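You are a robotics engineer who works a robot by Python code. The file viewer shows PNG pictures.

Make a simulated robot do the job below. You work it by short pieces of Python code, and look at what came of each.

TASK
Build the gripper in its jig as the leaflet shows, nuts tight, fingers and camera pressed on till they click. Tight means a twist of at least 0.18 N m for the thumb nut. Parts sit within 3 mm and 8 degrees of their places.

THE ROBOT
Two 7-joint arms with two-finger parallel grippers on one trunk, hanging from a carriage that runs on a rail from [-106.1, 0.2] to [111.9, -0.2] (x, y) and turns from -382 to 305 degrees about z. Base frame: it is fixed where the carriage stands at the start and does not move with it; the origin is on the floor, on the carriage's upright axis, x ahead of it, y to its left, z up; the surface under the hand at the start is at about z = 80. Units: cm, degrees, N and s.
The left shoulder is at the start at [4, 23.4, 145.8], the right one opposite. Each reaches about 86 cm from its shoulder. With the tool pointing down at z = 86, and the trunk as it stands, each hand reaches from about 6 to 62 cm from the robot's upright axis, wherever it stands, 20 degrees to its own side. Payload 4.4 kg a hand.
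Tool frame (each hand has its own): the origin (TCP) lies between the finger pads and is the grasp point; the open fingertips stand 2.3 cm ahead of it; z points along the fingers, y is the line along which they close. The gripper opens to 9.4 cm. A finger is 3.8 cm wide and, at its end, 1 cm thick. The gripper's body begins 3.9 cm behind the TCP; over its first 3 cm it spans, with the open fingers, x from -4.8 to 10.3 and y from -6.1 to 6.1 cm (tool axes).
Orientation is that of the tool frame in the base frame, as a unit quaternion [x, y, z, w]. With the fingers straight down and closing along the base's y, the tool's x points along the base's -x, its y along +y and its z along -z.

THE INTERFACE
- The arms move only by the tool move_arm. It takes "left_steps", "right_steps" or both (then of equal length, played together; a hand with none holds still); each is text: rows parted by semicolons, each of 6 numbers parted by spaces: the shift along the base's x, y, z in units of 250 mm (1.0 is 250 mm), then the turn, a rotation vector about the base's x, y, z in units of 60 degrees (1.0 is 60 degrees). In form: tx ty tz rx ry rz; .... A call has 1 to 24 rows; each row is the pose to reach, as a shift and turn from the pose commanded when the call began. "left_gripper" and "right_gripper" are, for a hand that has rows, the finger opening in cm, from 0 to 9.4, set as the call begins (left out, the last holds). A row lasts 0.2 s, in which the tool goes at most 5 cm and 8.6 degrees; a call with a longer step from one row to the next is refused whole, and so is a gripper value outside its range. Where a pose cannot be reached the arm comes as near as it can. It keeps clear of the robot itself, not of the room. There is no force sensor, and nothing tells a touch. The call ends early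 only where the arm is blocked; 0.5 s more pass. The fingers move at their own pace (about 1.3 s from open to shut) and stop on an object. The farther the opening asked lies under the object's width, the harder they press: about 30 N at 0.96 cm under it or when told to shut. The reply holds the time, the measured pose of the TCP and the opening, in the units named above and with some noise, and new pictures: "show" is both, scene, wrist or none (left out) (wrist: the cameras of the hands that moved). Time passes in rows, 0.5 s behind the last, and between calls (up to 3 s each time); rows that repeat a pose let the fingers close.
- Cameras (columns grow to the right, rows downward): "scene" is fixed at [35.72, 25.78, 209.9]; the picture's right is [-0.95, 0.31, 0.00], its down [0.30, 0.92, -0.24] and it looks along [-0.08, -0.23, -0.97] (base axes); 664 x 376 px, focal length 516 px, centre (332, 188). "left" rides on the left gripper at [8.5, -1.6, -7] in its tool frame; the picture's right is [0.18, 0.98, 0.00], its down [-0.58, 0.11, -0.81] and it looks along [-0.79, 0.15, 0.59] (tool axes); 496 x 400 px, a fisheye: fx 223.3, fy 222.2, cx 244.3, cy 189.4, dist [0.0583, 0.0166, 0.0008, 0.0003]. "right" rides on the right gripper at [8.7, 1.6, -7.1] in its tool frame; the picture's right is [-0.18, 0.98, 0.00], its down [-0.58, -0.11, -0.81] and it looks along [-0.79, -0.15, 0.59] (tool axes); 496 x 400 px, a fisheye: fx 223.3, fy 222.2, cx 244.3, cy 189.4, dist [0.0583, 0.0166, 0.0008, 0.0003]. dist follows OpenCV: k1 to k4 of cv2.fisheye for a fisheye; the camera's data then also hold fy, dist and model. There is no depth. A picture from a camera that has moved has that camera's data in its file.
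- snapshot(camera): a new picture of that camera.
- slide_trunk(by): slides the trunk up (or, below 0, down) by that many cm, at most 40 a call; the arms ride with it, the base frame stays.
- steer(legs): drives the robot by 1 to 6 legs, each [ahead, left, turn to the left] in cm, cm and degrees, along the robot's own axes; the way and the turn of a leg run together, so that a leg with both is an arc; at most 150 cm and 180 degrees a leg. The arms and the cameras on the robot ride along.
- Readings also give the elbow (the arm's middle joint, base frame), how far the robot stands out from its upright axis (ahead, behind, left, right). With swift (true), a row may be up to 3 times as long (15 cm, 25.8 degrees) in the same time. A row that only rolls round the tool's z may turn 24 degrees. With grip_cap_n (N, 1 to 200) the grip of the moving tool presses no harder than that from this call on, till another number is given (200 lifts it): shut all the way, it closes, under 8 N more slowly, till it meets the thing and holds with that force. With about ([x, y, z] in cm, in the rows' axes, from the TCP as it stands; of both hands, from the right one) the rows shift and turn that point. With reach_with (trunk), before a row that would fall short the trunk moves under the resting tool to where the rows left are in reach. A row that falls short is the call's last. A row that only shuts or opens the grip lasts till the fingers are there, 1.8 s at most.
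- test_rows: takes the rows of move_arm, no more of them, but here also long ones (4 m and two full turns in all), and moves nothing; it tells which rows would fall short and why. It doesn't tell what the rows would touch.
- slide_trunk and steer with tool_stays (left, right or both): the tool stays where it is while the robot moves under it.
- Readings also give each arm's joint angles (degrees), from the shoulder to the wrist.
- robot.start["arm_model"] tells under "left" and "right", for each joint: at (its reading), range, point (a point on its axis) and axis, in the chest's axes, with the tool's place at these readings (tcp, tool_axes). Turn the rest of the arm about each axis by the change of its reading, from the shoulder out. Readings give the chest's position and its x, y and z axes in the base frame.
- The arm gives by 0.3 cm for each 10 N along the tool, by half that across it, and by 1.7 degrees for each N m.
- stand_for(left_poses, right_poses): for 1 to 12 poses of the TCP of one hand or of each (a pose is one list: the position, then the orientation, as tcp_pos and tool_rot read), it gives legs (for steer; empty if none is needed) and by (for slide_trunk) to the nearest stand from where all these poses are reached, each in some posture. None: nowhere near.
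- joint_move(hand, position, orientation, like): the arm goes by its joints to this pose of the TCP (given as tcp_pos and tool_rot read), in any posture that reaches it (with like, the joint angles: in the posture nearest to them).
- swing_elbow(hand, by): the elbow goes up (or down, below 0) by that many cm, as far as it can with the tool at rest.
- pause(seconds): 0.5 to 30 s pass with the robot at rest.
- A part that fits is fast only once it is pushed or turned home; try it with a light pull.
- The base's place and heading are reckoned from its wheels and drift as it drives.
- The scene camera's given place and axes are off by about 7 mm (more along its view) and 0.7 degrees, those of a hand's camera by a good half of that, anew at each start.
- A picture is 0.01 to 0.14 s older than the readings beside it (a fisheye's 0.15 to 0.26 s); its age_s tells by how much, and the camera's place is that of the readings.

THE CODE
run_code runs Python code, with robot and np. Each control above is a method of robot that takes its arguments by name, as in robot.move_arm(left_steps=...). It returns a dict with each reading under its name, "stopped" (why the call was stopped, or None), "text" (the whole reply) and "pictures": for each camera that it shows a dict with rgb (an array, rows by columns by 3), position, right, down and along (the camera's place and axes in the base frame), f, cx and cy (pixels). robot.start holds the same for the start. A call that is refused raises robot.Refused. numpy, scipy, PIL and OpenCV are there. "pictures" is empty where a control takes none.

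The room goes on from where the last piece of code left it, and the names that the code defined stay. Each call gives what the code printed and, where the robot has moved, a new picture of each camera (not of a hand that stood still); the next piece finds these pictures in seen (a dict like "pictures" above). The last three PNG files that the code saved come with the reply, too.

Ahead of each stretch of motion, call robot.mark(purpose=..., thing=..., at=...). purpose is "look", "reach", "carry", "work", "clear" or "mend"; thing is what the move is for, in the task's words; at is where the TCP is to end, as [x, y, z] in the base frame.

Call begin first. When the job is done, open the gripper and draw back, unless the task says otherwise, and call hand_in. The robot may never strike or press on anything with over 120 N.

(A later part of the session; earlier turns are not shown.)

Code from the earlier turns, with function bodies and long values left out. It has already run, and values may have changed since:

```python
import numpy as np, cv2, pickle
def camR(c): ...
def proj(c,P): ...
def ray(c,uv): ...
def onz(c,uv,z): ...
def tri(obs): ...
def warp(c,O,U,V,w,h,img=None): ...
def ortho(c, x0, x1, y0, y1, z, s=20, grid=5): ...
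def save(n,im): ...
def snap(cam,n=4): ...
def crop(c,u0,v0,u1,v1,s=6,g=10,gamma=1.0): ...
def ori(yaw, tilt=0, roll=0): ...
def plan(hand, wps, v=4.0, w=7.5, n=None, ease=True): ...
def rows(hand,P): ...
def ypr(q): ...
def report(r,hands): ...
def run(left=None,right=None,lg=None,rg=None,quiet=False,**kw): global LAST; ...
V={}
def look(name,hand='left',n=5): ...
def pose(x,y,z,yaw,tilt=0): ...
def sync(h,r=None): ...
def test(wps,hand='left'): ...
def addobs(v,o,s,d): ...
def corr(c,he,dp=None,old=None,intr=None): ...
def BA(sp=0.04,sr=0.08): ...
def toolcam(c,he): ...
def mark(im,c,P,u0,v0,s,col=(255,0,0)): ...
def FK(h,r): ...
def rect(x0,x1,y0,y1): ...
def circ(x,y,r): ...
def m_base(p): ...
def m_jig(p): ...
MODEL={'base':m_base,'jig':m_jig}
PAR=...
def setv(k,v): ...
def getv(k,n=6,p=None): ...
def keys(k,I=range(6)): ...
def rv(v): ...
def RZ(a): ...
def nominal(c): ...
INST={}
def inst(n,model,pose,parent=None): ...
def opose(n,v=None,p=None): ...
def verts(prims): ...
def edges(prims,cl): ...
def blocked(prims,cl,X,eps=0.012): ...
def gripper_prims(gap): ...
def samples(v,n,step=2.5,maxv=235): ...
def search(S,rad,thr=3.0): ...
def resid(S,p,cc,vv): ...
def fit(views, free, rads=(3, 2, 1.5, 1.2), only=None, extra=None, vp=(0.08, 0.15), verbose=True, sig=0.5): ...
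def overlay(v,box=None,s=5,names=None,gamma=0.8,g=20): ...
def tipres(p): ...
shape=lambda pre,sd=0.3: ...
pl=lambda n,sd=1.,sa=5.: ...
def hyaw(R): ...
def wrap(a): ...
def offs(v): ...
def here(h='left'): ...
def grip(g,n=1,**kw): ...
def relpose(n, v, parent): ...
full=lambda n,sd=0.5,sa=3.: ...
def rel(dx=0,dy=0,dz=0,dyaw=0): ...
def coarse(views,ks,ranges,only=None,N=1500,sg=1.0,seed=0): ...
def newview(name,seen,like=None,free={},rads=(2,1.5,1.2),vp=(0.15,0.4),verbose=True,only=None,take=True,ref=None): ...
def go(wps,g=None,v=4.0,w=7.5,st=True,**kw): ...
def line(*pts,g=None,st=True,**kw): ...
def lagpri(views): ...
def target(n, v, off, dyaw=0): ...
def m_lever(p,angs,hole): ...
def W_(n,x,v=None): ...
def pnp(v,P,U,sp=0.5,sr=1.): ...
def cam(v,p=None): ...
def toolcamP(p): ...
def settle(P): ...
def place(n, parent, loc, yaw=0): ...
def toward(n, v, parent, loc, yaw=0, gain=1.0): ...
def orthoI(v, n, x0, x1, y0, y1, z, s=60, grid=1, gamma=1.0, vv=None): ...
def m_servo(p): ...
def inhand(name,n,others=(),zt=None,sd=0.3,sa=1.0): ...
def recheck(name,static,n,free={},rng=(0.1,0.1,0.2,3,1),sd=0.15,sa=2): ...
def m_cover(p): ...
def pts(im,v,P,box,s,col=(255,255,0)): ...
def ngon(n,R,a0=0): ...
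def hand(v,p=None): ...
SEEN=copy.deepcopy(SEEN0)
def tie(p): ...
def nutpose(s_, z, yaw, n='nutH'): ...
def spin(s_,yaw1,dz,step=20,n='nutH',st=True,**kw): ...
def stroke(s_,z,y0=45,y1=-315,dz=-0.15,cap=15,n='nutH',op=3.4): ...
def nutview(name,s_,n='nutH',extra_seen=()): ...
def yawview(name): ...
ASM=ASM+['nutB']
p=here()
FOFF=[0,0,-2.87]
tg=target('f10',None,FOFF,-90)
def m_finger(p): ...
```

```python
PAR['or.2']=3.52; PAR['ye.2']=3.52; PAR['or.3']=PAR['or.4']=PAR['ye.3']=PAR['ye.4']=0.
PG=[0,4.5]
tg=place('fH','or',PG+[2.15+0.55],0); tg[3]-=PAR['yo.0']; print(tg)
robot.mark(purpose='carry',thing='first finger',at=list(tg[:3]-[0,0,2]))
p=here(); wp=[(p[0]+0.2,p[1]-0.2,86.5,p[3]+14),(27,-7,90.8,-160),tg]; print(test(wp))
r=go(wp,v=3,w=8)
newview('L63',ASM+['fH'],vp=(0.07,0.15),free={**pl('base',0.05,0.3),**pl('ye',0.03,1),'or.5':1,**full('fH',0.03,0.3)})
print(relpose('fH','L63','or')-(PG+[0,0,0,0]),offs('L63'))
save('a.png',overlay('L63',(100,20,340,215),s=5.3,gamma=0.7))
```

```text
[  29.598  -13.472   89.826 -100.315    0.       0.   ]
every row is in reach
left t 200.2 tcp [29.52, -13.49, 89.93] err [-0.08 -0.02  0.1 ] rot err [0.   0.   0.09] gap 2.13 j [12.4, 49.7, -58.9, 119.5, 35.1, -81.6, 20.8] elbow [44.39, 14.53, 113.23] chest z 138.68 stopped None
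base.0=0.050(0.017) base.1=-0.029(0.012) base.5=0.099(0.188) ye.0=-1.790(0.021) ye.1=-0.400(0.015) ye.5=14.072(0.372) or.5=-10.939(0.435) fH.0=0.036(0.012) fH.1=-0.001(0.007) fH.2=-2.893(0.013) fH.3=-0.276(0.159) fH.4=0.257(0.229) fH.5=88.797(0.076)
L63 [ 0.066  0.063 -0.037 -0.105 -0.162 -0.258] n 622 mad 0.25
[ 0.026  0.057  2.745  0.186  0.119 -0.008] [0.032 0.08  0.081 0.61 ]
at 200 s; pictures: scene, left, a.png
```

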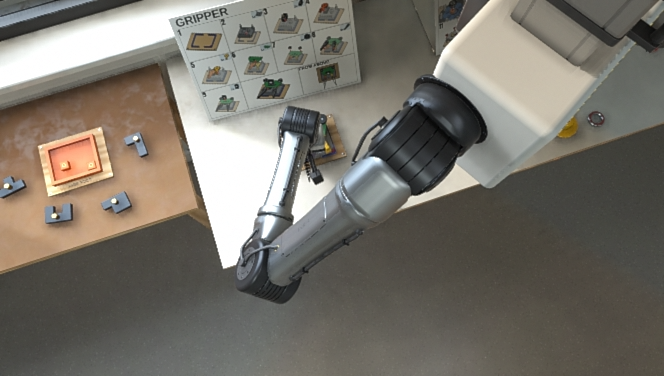

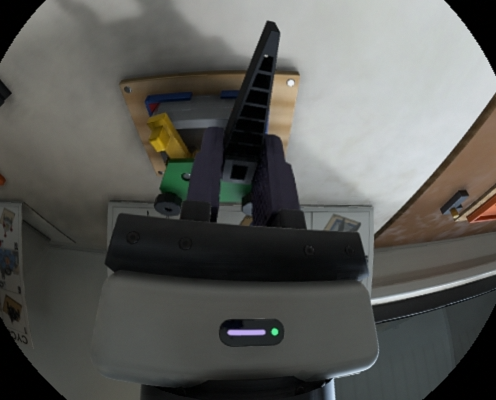

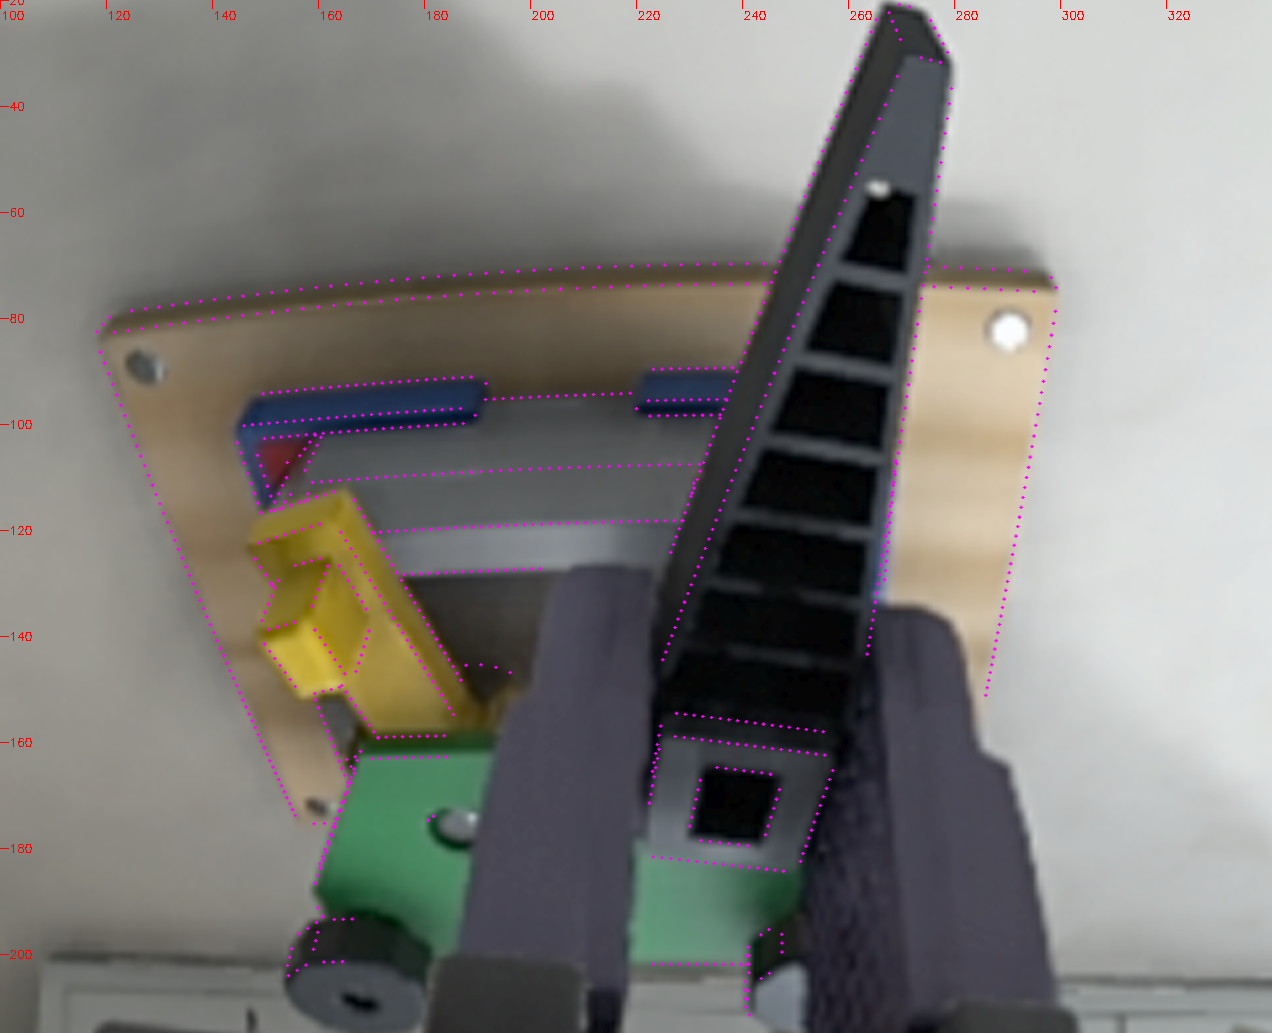

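```python
r=line(*[toward('fH','L63','or',[0.005,4.51,z],0) for z in(2.45,2.2,1.95,1.7)])
def fview(name,lev,n='fH',seen=None):
    newview(name,(seen or ASM)+[n],vp=(0.15,0.2),free={**pl('base',0.05,0.3),**full(n,0.06,0.7)},verbose=False)
    print(name,'on peg',relpose(n,name,lev)-(PG+[0,0,0,0]),'in hand',getv(n),'offs',offs(name),'base',getv('base')[[0,1,5]])
fview('L64','or')
save('a.png',overlay('L64',(100,20,340,215),s=5.3,gamma=0.7))
```

```text
left t 201.3 tcp [29.62, -13.61, 89.26] err [ 0.05 -0.1   0.48] rot err [ 0.16 -0.01  0.01] gap 2.13 j [12.3, 49.2, -59.1, 118.2, 34.9, -80.9, 20.2] elbow [44.14, 14.62, 113.14] chest z 138.7 stopped None
L64 on peg [ 0.111 -0.051  2.132  0.443  0.365  0.277] in hand [ 0.036  0.001 -2.907 -0.376  0.438 88.848] offs [0.132 0.004 0.526 0.693] base [ 0.042 -0.013 -0.043]
at 201 s; pictures: scene, left, a.png
```

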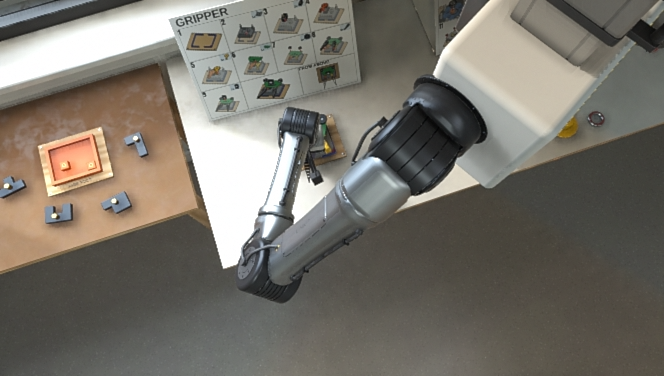

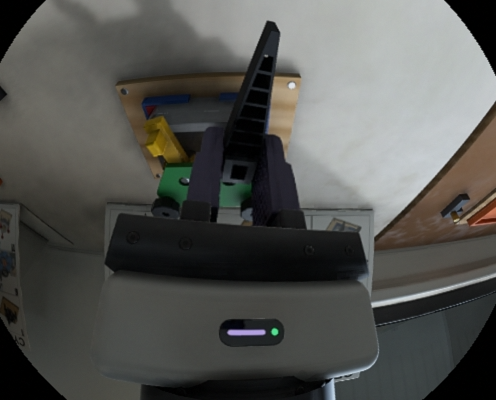

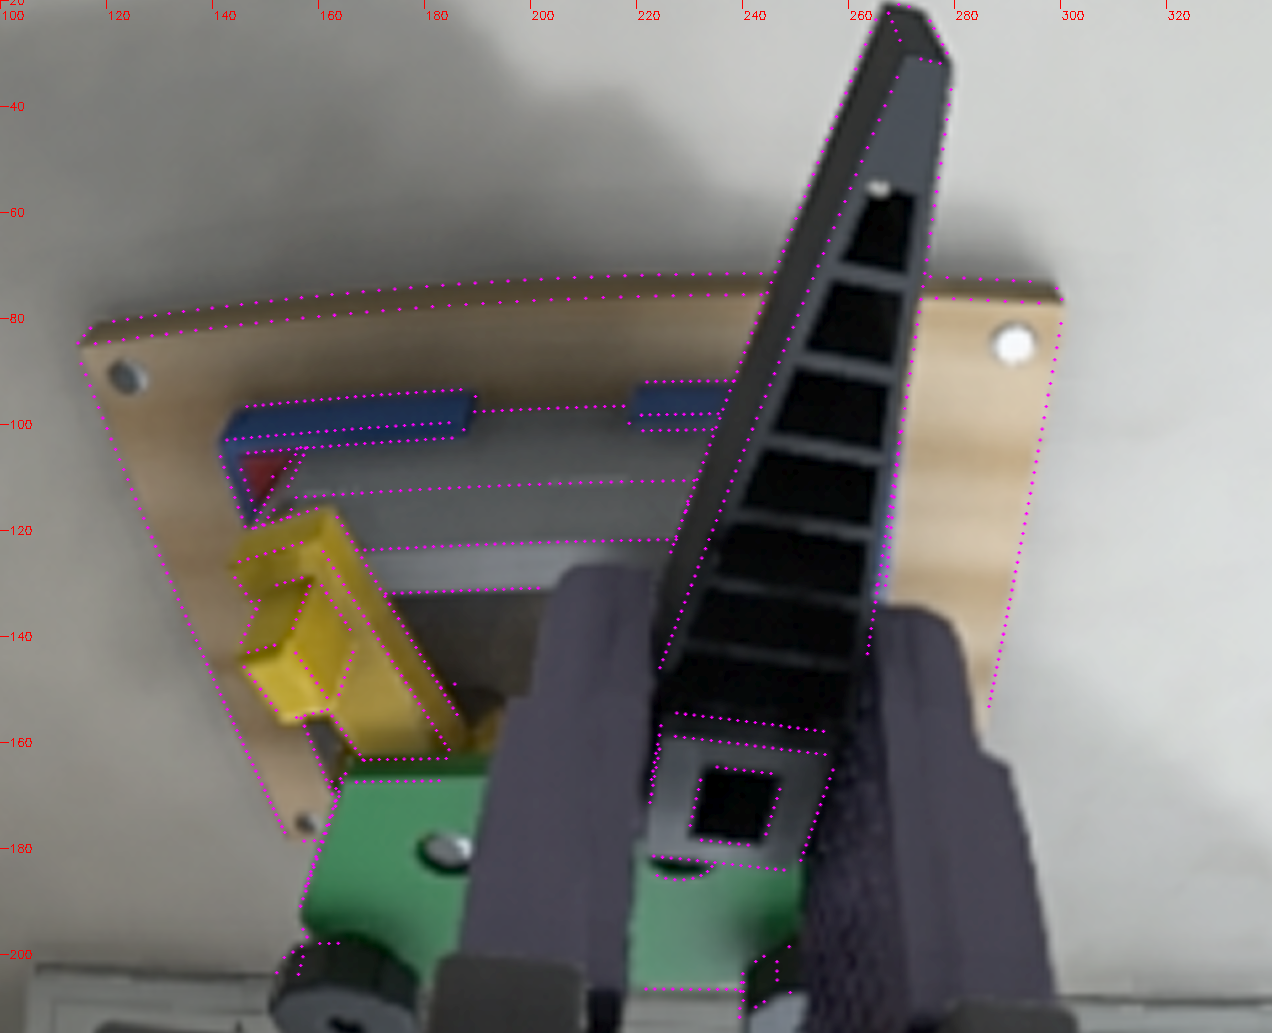

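```python
import inspect
save('a.png',crop(V['L64'],0,0,496,400,s=2.6,g=20,gamma=0.8))
save('b.png',overlay('L64',None,None,['fH','ye','cov','nutA','nutB']))
for n in ASM+['fH','f20']: print(n,INST[n],np.round(getv(n),3))
print(SEEN['L64'],SEEN['L63'])
print(offs('L64'),offs('L63'),offs('L62'),offs('L61'))
print([V[v]['cmd'] for v in('L62','L63','L64')])
```

```text
jig ('jig', None) [ 26.895 -17.505   0.      0.      0.     -0.06 ]
base ('base', 'jig') [ 0.042 -0.013  0.844  0.     0.    -0.043]
servo ('servo', 'base') [ 1.871 -1.47   0.318  0.431 -0.086 -0.146]
or ('orange', 'base') [  1.798  -0.369   3.52    0.      0.    -10.939]
ye ('yellow', 'base') [-1.79  -0.4    3.52   0.     0.    14.072]
cov ('cover', 'base') [ 0.023 -0.031  4.509  0.012 -0.029 -0.474]
nutA ('nut', 'base') [-4.005 -3.203  4.855  0.     0.     2.   ]
nutB ('nut', 'base') [ 4.005 -3.203  4.85   0.     0.    13.   ]
fH ('finger', 'hand') [ 0.036  0.001 -2.907 -0.376  0.438 88.848]
f20 ('finger', None) [ -0.37   -1.932   0.      0.      0.    178.424]
['jig', 'base', 'servo', 'or', 'ye', 'cov', 'nutA', 'nutB', 'fH'] ['jig', 'base', 'servo', 'or', 'ye', 'cov', 'nutA', 'nutB', 'fH']
[0.132 0.004 0.526 0.693] [0.032 0.08  0.081 0.61 ] [ 0.05  -0.037  0.013  0.512] [ 0.026 -0.085  0.144  0.879]
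[[array([23.499, -1.263, 82.775]), np.float64(-255.21468332829104), np.float64(0.0), np.float64(0.0)], [array([ 29.598, -13.472,  89.826]), np.float64(-100.31468313843321), np.float64(0.0), np.float64(0.0)], [array([ 29.568, -13.515,  88.782]), np.float64(-100.3068090507375), np.float64(0.0), np.float64(0.0)]]
at 201 s; pictures: a.png, b.png
```

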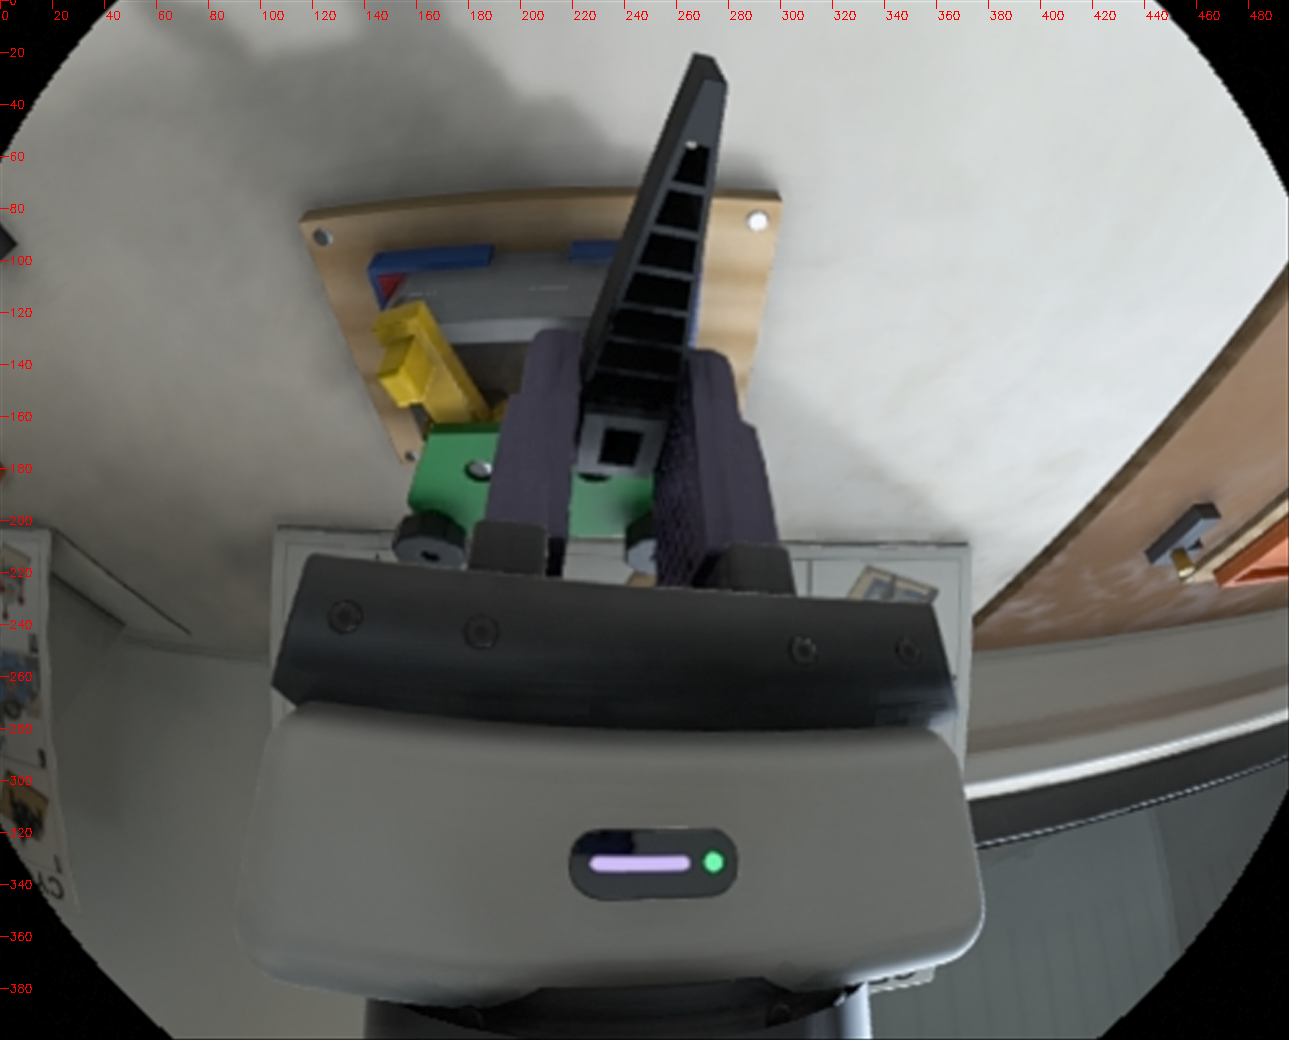

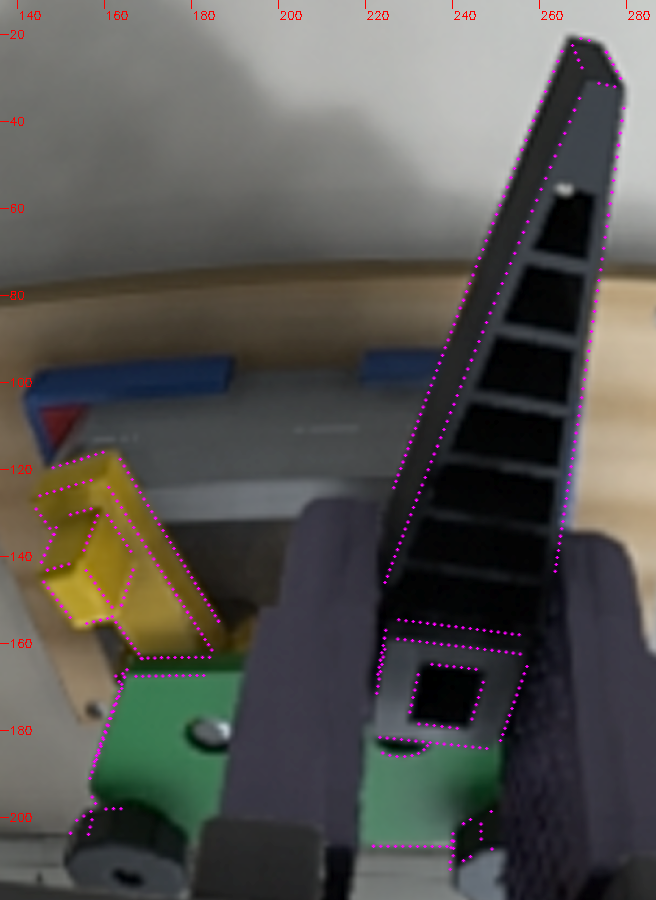

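```python
for p in MODEL['finger'](PAR): print(np.round(p[0],2).tolist(),np.round(p[1],2),np.round(p[2],2),p[3])
for p in MODEL['orange'](PAR): print(np.round(p[0],2).tolist()[:6],np.round(p[1],2),np.round(p[2],2),p[3])
import os
print([f for f in os.listdir('.') ])
print(list(V.keys()))
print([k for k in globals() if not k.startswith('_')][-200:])
```

```text
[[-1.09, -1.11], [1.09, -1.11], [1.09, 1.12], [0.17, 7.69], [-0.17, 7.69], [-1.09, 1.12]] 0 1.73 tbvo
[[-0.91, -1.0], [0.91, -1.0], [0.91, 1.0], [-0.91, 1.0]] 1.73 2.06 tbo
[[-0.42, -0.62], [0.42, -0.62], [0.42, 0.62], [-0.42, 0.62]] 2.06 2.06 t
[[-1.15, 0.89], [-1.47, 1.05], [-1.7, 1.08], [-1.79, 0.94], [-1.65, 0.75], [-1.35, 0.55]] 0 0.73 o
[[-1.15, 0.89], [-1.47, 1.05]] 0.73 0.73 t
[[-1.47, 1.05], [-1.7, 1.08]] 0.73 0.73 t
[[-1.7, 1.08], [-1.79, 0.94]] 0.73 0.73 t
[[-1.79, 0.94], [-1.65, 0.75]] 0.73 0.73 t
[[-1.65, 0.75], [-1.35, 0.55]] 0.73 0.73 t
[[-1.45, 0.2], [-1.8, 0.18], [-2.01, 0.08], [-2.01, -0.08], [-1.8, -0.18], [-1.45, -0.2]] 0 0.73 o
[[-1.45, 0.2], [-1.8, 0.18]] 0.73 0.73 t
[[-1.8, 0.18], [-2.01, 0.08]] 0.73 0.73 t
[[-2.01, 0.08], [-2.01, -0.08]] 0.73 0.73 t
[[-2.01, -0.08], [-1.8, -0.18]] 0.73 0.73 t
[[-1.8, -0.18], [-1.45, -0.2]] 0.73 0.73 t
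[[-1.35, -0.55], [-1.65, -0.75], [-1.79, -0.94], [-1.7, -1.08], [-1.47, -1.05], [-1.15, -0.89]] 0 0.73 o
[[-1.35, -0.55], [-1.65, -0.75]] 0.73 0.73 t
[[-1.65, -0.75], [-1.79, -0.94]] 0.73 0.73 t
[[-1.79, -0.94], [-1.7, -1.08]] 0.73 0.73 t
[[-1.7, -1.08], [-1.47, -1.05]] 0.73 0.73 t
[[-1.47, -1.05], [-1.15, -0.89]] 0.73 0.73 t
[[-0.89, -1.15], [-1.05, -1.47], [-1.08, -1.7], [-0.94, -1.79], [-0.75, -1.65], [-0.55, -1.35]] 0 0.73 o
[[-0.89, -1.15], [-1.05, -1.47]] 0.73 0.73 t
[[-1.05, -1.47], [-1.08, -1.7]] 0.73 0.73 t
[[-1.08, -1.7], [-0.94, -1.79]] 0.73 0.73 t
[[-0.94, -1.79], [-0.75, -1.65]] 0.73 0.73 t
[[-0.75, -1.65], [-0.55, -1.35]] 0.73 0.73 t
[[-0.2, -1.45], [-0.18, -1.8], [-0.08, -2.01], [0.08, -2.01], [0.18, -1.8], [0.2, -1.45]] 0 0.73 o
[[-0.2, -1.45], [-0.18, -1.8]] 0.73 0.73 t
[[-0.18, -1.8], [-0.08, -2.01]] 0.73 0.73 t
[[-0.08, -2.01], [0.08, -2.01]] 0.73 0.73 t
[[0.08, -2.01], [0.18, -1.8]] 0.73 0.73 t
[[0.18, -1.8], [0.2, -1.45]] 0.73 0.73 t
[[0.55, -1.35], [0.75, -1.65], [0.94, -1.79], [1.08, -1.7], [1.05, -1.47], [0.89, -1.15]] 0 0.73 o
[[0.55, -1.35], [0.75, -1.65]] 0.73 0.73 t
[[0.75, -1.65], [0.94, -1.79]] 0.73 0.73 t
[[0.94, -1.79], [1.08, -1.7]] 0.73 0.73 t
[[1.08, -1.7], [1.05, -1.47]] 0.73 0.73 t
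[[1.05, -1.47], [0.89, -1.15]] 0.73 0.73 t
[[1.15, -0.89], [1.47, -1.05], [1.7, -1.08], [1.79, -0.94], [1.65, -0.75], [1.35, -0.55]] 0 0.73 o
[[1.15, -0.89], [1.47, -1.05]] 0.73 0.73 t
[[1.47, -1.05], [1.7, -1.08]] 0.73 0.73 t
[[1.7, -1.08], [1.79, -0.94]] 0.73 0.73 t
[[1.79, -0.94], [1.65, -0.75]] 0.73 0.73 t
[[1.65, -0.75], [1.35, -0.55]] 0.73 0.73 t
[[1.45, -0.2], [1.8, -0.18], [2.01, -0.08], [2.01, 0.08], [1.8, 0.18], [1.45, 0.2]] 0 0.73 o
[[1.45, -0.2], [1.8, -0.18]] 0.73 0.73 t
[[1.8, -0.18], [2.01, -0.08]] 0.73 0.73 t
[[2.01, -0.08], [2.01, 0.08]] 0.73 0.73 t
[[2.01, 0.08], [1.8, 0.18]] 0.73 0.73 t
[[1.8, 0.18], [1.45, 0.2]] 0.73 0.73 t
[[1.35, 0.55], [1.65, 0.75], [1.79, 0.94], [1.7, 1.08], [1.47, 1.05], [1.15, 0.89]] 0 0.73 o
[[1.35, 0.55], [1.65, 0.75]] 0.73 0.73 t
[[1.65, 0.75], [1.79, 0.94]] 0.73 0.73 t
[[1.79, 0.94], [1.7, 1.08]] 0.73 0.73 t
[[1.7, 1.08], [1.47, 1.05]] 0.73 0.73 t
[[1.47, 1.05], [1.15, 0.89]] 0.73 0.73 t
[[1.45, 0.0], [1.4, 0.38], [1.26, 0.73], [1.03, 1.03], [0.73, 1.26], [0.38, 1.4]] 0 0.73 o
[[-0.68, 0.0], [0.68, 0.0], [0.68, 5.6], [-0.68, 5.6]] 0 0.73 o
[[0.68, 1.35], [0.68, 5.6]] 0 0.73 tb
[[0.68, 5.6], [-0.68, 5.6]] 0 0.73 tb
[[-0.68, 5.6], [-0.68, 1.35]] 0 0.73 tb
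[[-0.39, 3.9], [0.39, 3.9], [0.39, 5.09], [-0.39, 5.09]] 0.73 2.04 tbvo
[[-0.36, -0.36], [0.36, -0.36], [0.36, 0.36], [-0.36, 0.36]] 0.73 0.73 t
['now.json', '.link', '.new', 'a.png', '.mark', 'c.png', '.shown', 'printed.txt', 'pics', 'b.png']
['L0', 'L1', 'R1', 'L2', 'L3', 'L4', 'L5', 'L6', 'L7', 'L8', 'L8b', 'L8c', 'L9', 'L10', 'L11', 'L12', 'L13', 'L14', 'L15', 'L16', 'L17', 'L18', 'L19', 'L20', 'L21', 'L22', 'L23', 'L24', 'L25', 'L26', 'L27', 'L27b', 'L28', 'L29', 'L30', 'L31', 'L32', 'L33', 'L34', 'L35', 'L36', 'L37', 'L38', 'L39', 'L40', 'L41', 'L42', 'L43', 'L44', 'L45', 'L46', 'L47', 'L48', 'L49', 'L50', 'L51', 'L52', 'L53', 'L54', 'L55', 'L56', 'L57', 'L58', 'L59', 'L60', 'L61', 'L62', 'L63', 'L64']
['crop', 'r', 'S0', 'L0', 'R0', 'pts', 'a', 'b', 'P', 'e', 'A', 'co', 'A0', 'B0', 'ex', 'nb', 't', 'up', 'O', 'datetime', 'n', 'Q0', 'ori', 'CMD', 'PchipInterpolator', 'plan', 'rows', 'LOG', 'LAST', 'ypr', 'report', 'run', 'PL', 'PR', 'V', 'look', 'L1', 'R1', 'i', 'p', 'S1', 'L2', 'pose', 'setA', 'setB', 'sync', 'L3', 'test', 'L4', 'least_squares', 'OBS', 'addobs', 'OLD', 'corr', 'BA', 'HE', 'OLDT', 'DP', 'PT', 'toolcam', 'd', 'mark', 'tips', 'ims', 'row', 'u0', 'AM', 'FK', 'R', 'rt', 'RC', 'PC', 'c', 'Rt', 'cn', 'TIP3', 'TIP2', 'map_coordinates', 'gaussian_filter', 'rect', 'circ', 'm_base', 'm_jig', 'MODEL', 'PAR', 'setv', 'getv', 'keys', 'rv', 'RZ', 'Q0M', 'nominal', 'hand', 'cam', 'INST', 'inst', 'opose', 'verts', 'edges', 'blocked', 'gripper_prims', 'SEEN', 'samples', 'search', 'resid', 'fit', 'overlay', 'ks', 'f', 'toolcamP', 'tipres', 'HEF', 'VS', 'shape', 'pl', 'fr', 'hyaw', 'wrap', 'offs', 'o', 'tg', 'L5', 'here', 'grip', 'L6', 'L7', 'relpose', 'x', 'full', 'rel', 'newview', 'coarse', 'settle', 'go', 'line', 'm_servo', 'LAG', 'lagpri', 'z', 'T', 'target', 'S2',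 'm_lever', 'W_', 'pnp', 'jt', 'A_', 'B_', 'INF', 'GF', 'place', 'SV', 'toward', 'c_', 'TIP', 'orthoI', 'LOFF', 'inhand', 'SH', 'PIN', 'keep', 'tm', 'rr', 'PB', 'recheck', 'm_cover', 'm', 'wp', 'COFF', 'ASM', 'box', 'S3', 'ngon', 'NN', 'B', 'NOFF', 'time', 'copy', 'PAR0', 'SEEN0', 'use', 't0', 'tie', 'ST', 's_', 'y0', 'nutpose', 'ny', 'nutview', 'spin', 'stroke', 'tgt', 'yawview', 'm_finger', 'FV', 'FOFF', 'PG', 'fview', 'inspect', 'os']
at 201 s; pictures: none, as the robot has not moved
```

```python
p=rel(-0.06,0.02,0.66)
robot.mark(purpose='mend',thing='first finger',at=[float(x) for x in p[:3]])
line(rel(0,0,0.5),p)
fview('L65','or')
save('a.png',overlay('L65',(140,10,300,220),5,['fH','ye','cov','or']))
```

```text
left t 202.0 tcp [29.54, -13.43, 89.43] err [ 0.03  0.06 -0.01] rot err [ 0.07 -0.09  0.01] gap 2.13 j [12.2, 49.5, -59.0, 118.7, 34.8, -80.9, 20.4] elbow [44.18, 14.45, 113.24] chest z 138.67 stopped None
L65 on peg [-0.005  0.051  2.182  0.419  0.138  1.316] in hand [ 0.034  0.003 -2.908 -0.359  0.496 88.877] offs [ 0.174  0.028 -0.082  0.987] base [ 0.082 -0.062 -0.759]
at 202 s; pictures: scene, a.png
```

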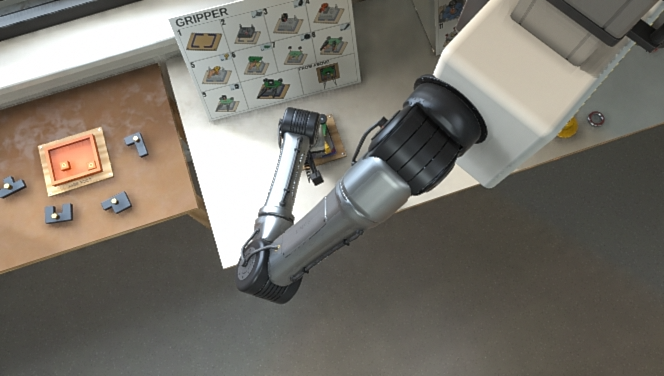

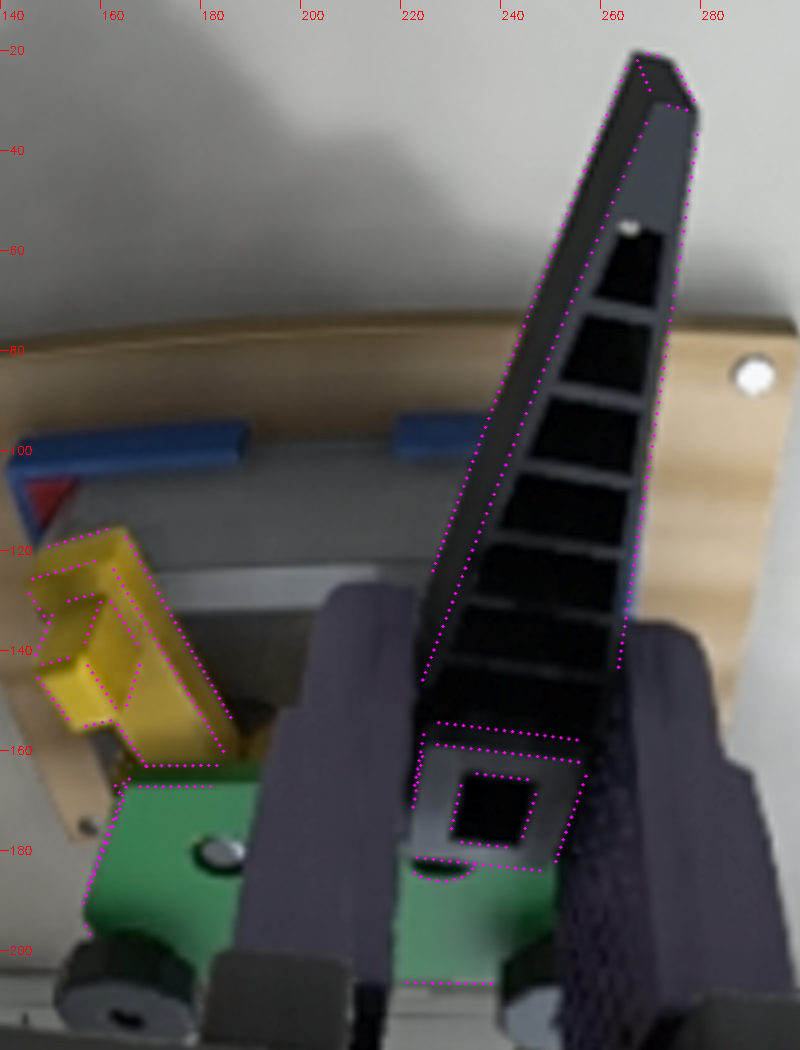

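```python
setv('base',[0.042,-0.013,0.844,0,0,-0.043]); setv('L65',np.zeros(6))
print(coarse(['L65'],keys('L65',[0,1,2,5]),[0.3,0.3,0.3,1.2],only=ASM,N=4000))
fit(['L65'],{},vp=(0.15,0.2),rads=(2,1.5,1.2))
print(relpose('fH','L65','or')-(PG+[0,0,0,0]),offs('L65'))
fit(['L65'],pl('base',0.05,0.3),vp=(0.15,0.2),rads=(1.5,1.2))
print(relpose('fH','L65','or')-(PG+[0,0,0,0]),offs('L65'))
save('a.png',overlay('L65',(110,65,310,220),6))
save('b.png',overlay('L64',(110,65,310,220),6))
save('c.png',overlay('L63',(110,65,310,220),6))
```

```text
(array([ 0.078,  0.   , -0.112,  0.349]), 1181, 1303)

L65 [ 0.053 -0.014 -0.053 -0.04  -0.394  0.291] n 609 mad 0.29
[ 0.051 -0.012  2.22   0.573 -0.073  0.698] [ 0.115  0.033 -0.045  1.084]
base.0=0.083(0.015) base.1=-0.060(0.014) base.5=-0.761(0.135)
L65 [ 0.112 -0.021 -0.094 -0.151 -0.159  0.192] n 624 mad 0.27
[-0.006  0.047  2.179  0.418  0.141  1.316] [ 0.174  0.027 -0.086  0.985]
at 202 s; pictures: a.png, b.png, c.png
```

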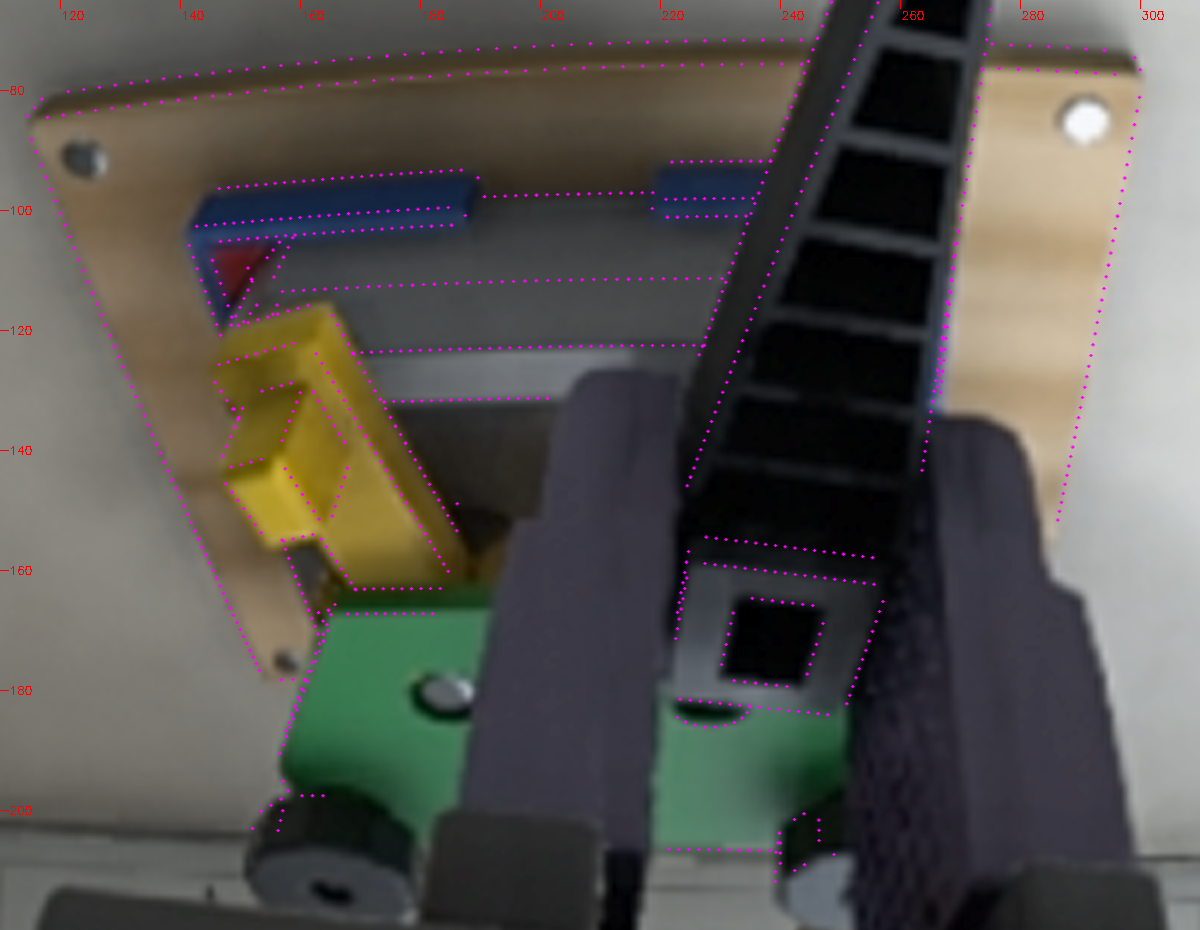

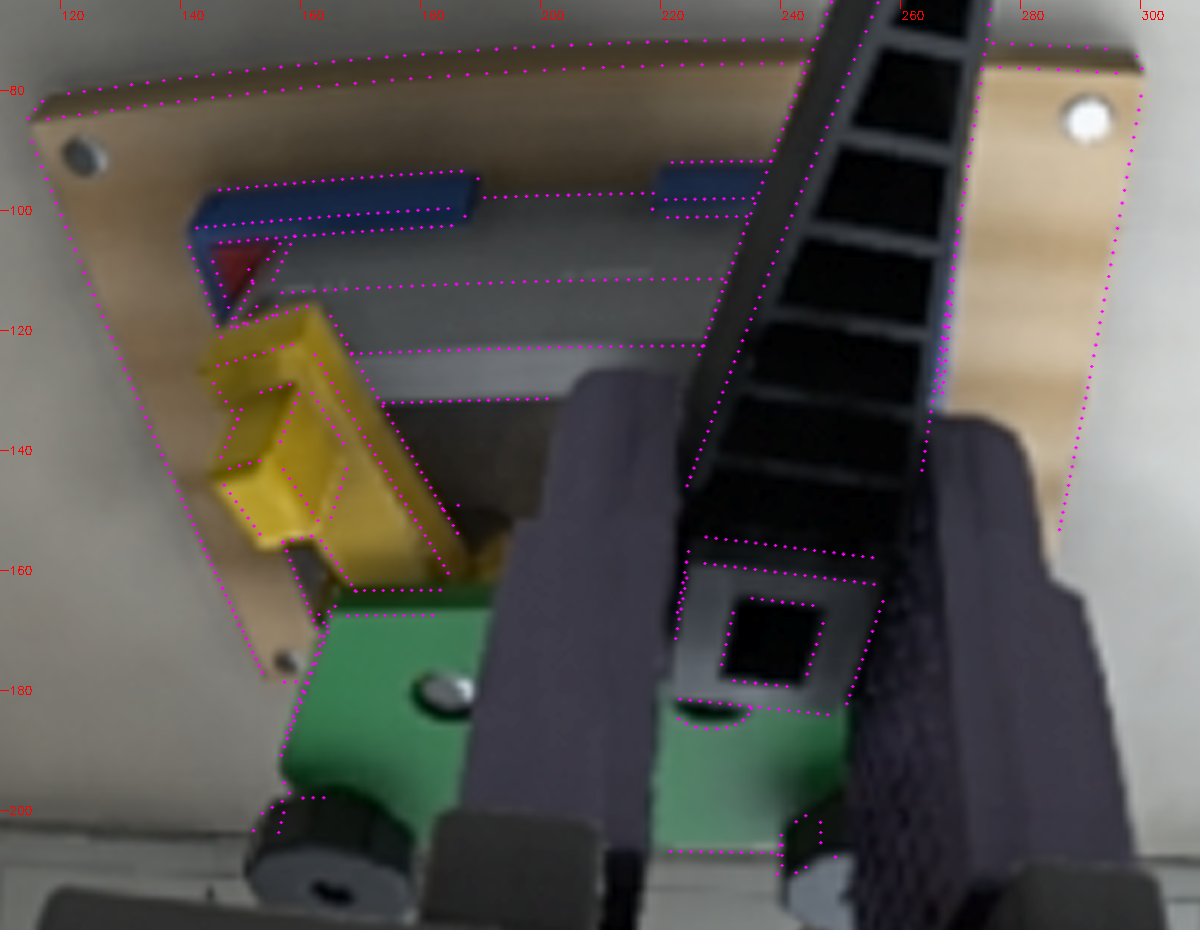

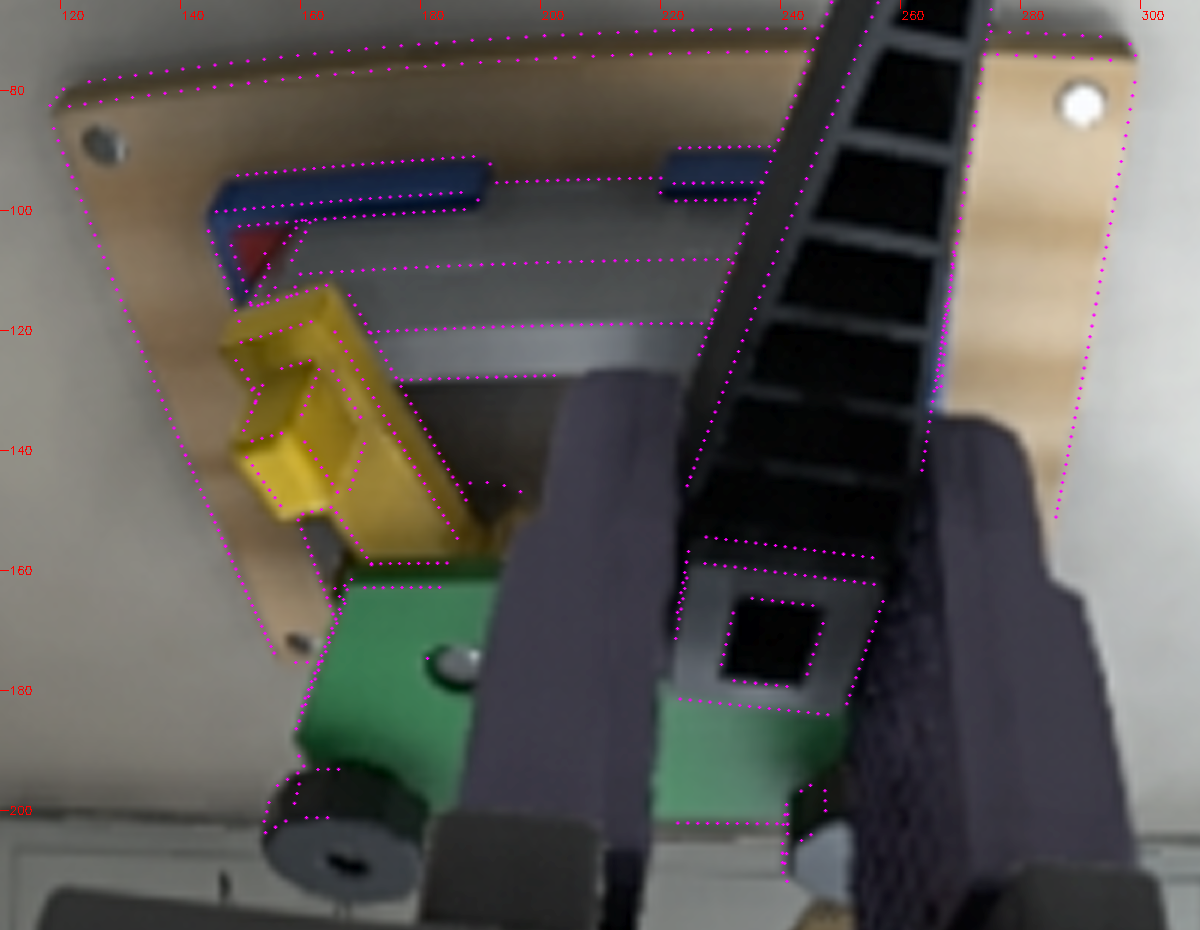

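```python
res={}
for v in ['L63','L64','L65']:
    setv('base',[0.042,-0.013,0.844,0,0,-0.043]); PAR['ye.5']=14.07
    for it in range(2):
        fit([v],{**{'base.0':(0.0,0.1),'base.1':(0.0,0.1),'base.5':(0.0,0.6)},'ye.5':(13.5,2),'ye.0':(-1.79,0.03),'ye.1':(-0.4,0.03)},vp=(0.15,0.2),rads=(2,1.5,1.2),verbose=(it==1))
    print(v,relpose('fH',v,'or')-(PG+[0,0,0,0]),offs(v)); res[v]=(getv('base'),getv('ye'))
    if v=='L65': save('a.png',overlay('L65',(130,90,270,220),8))
A_=V['L64']['rgb'].astype(float);B_=V['L65']['rgb'].astype(float)
D=np.clip(128+3*(B_-A_),0,255).astype(np.uint8)
save('b.png',crop(D,110,60,310,220,s=6,g=20))
```

```text
base.0=0.044(0.018) base.1=-0.018(0.013) base.5=-0.007(0.189) ye.5=14.143(0.381) ye.0=-1.783(0.021) ye.1=-0.396(0.015)
L63 [ 0.068  0.079 -0.043 -0.226 -0.167 -0.355] n 625 mad 0.23
L63 [0.029 0.063 2.725 0.304 0.179 0.081] [0.033 0.097 0.075 0.513]
base.0=0.037(0.017) base.1=-0.011(0.013) base.5=-0.031(0.187) ye.5=13.833(0.367) ye.0=-1.796(0.021) ye.1=-0.404(0.015)
L64 [ 0.054  0.027 -0.009 -0.174 -0.015 -0.072] n 631 mad 0.22
L64 [ 0.121 -0.051  2.126  0.483  0.355  0.277] [0.132 0.005 0.522 0.677]
base.0=0.036(0.017) base.1=-0.068(0.015) base.5=-0.031(0.217) ye.5=12.184(0.403) ye.0=-1.791(0.021) ye.1=-0.398(0.016)
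L65 [ 0.143 -0.026 -0.105 -0.162 -0.007  0.091] n 621 mad 0.26
L65 [0.121 0.039 2.168 0.38  0.281 0.485] [ 0.205  0.022 -0.096  0.884]
at 202 s; pictures: a.png, b.png
```

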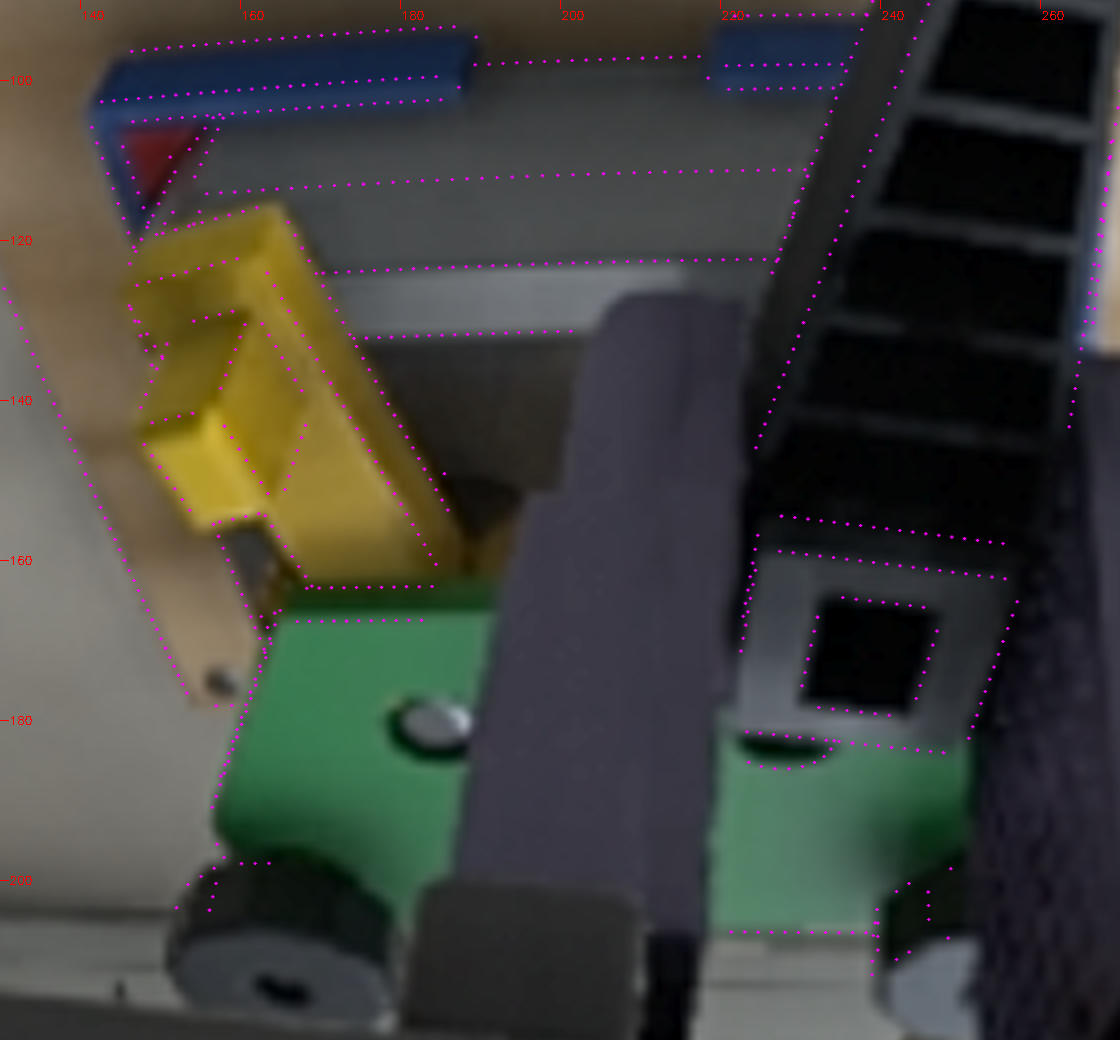

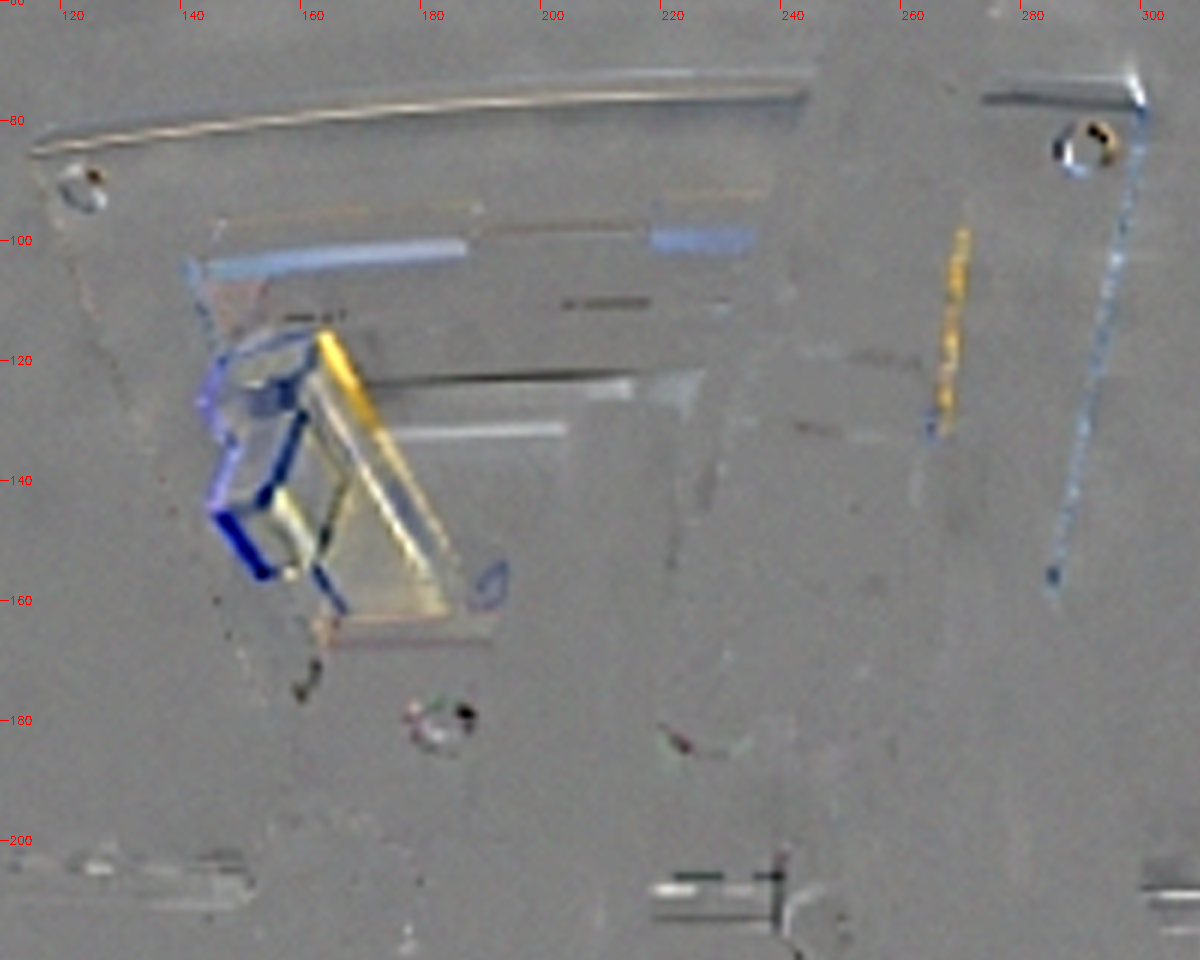

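```python
look('L65b',n=12)
ims=[]
for v in ['L63','L64','L65','L65b']:
    b=(172,135,212,175) if v!='L63' else (175,130,215,170)
    ims.append(crop(V[v],*b,s=9,g=10,gamma=0.55))
save('a.png',np.hstack(ims))
for v in ['L63','L64','L65']:
    setv('base',res[v][0]); setv('ye',res[v][1])
    c=cam(v)
    ims.append(None)
    T,R=opose('or',v)
    P=np.array([[-1.15,0.89,0.73],[-1.47,1.05,0.73],[-1.7,1.08,0.73],[-1.79,0.94,0.73],[-1.65,0.75,0.73],[-1.7,1.08,0],[-1.79,0.94,0],[-1.15,0.89,0]])
    print(v,np.round(proj(c,P@R.T+T),1).tolist())
sc=snap('scene',8) if 'n' in inspect.signature(snap).parameters else snap('scene')
save('b.png',crop(sc,270,95,360,195,s=10,g=10,gamma=0.8))
```

```text
L63 [[216.7, 161.3], [212.9, 159.5], [210.1, 158.9], [208.8, 159.9], [210.4, 161.7], [210.9, 152.5], [209.7, 153.6], [217.3, 154.9]]
L64 [[215.0, 165.8], [211.1, 163.9], [208.2, 163.3], [207.0, 164.4], [208.6, 166.2], [209.1, 156.7], [207.9, 157.7], [215.7, 159.1]]
L65 [[214.8, 166.0], [210.9, 164.2], [208.0, 163.6], [206.8, 164.6], [208.3, 166.4], [208.9, 156.9], [207.7, 158.0], [215.5, 159.3]]
at 202 s; pictures: a.png, b.png
```

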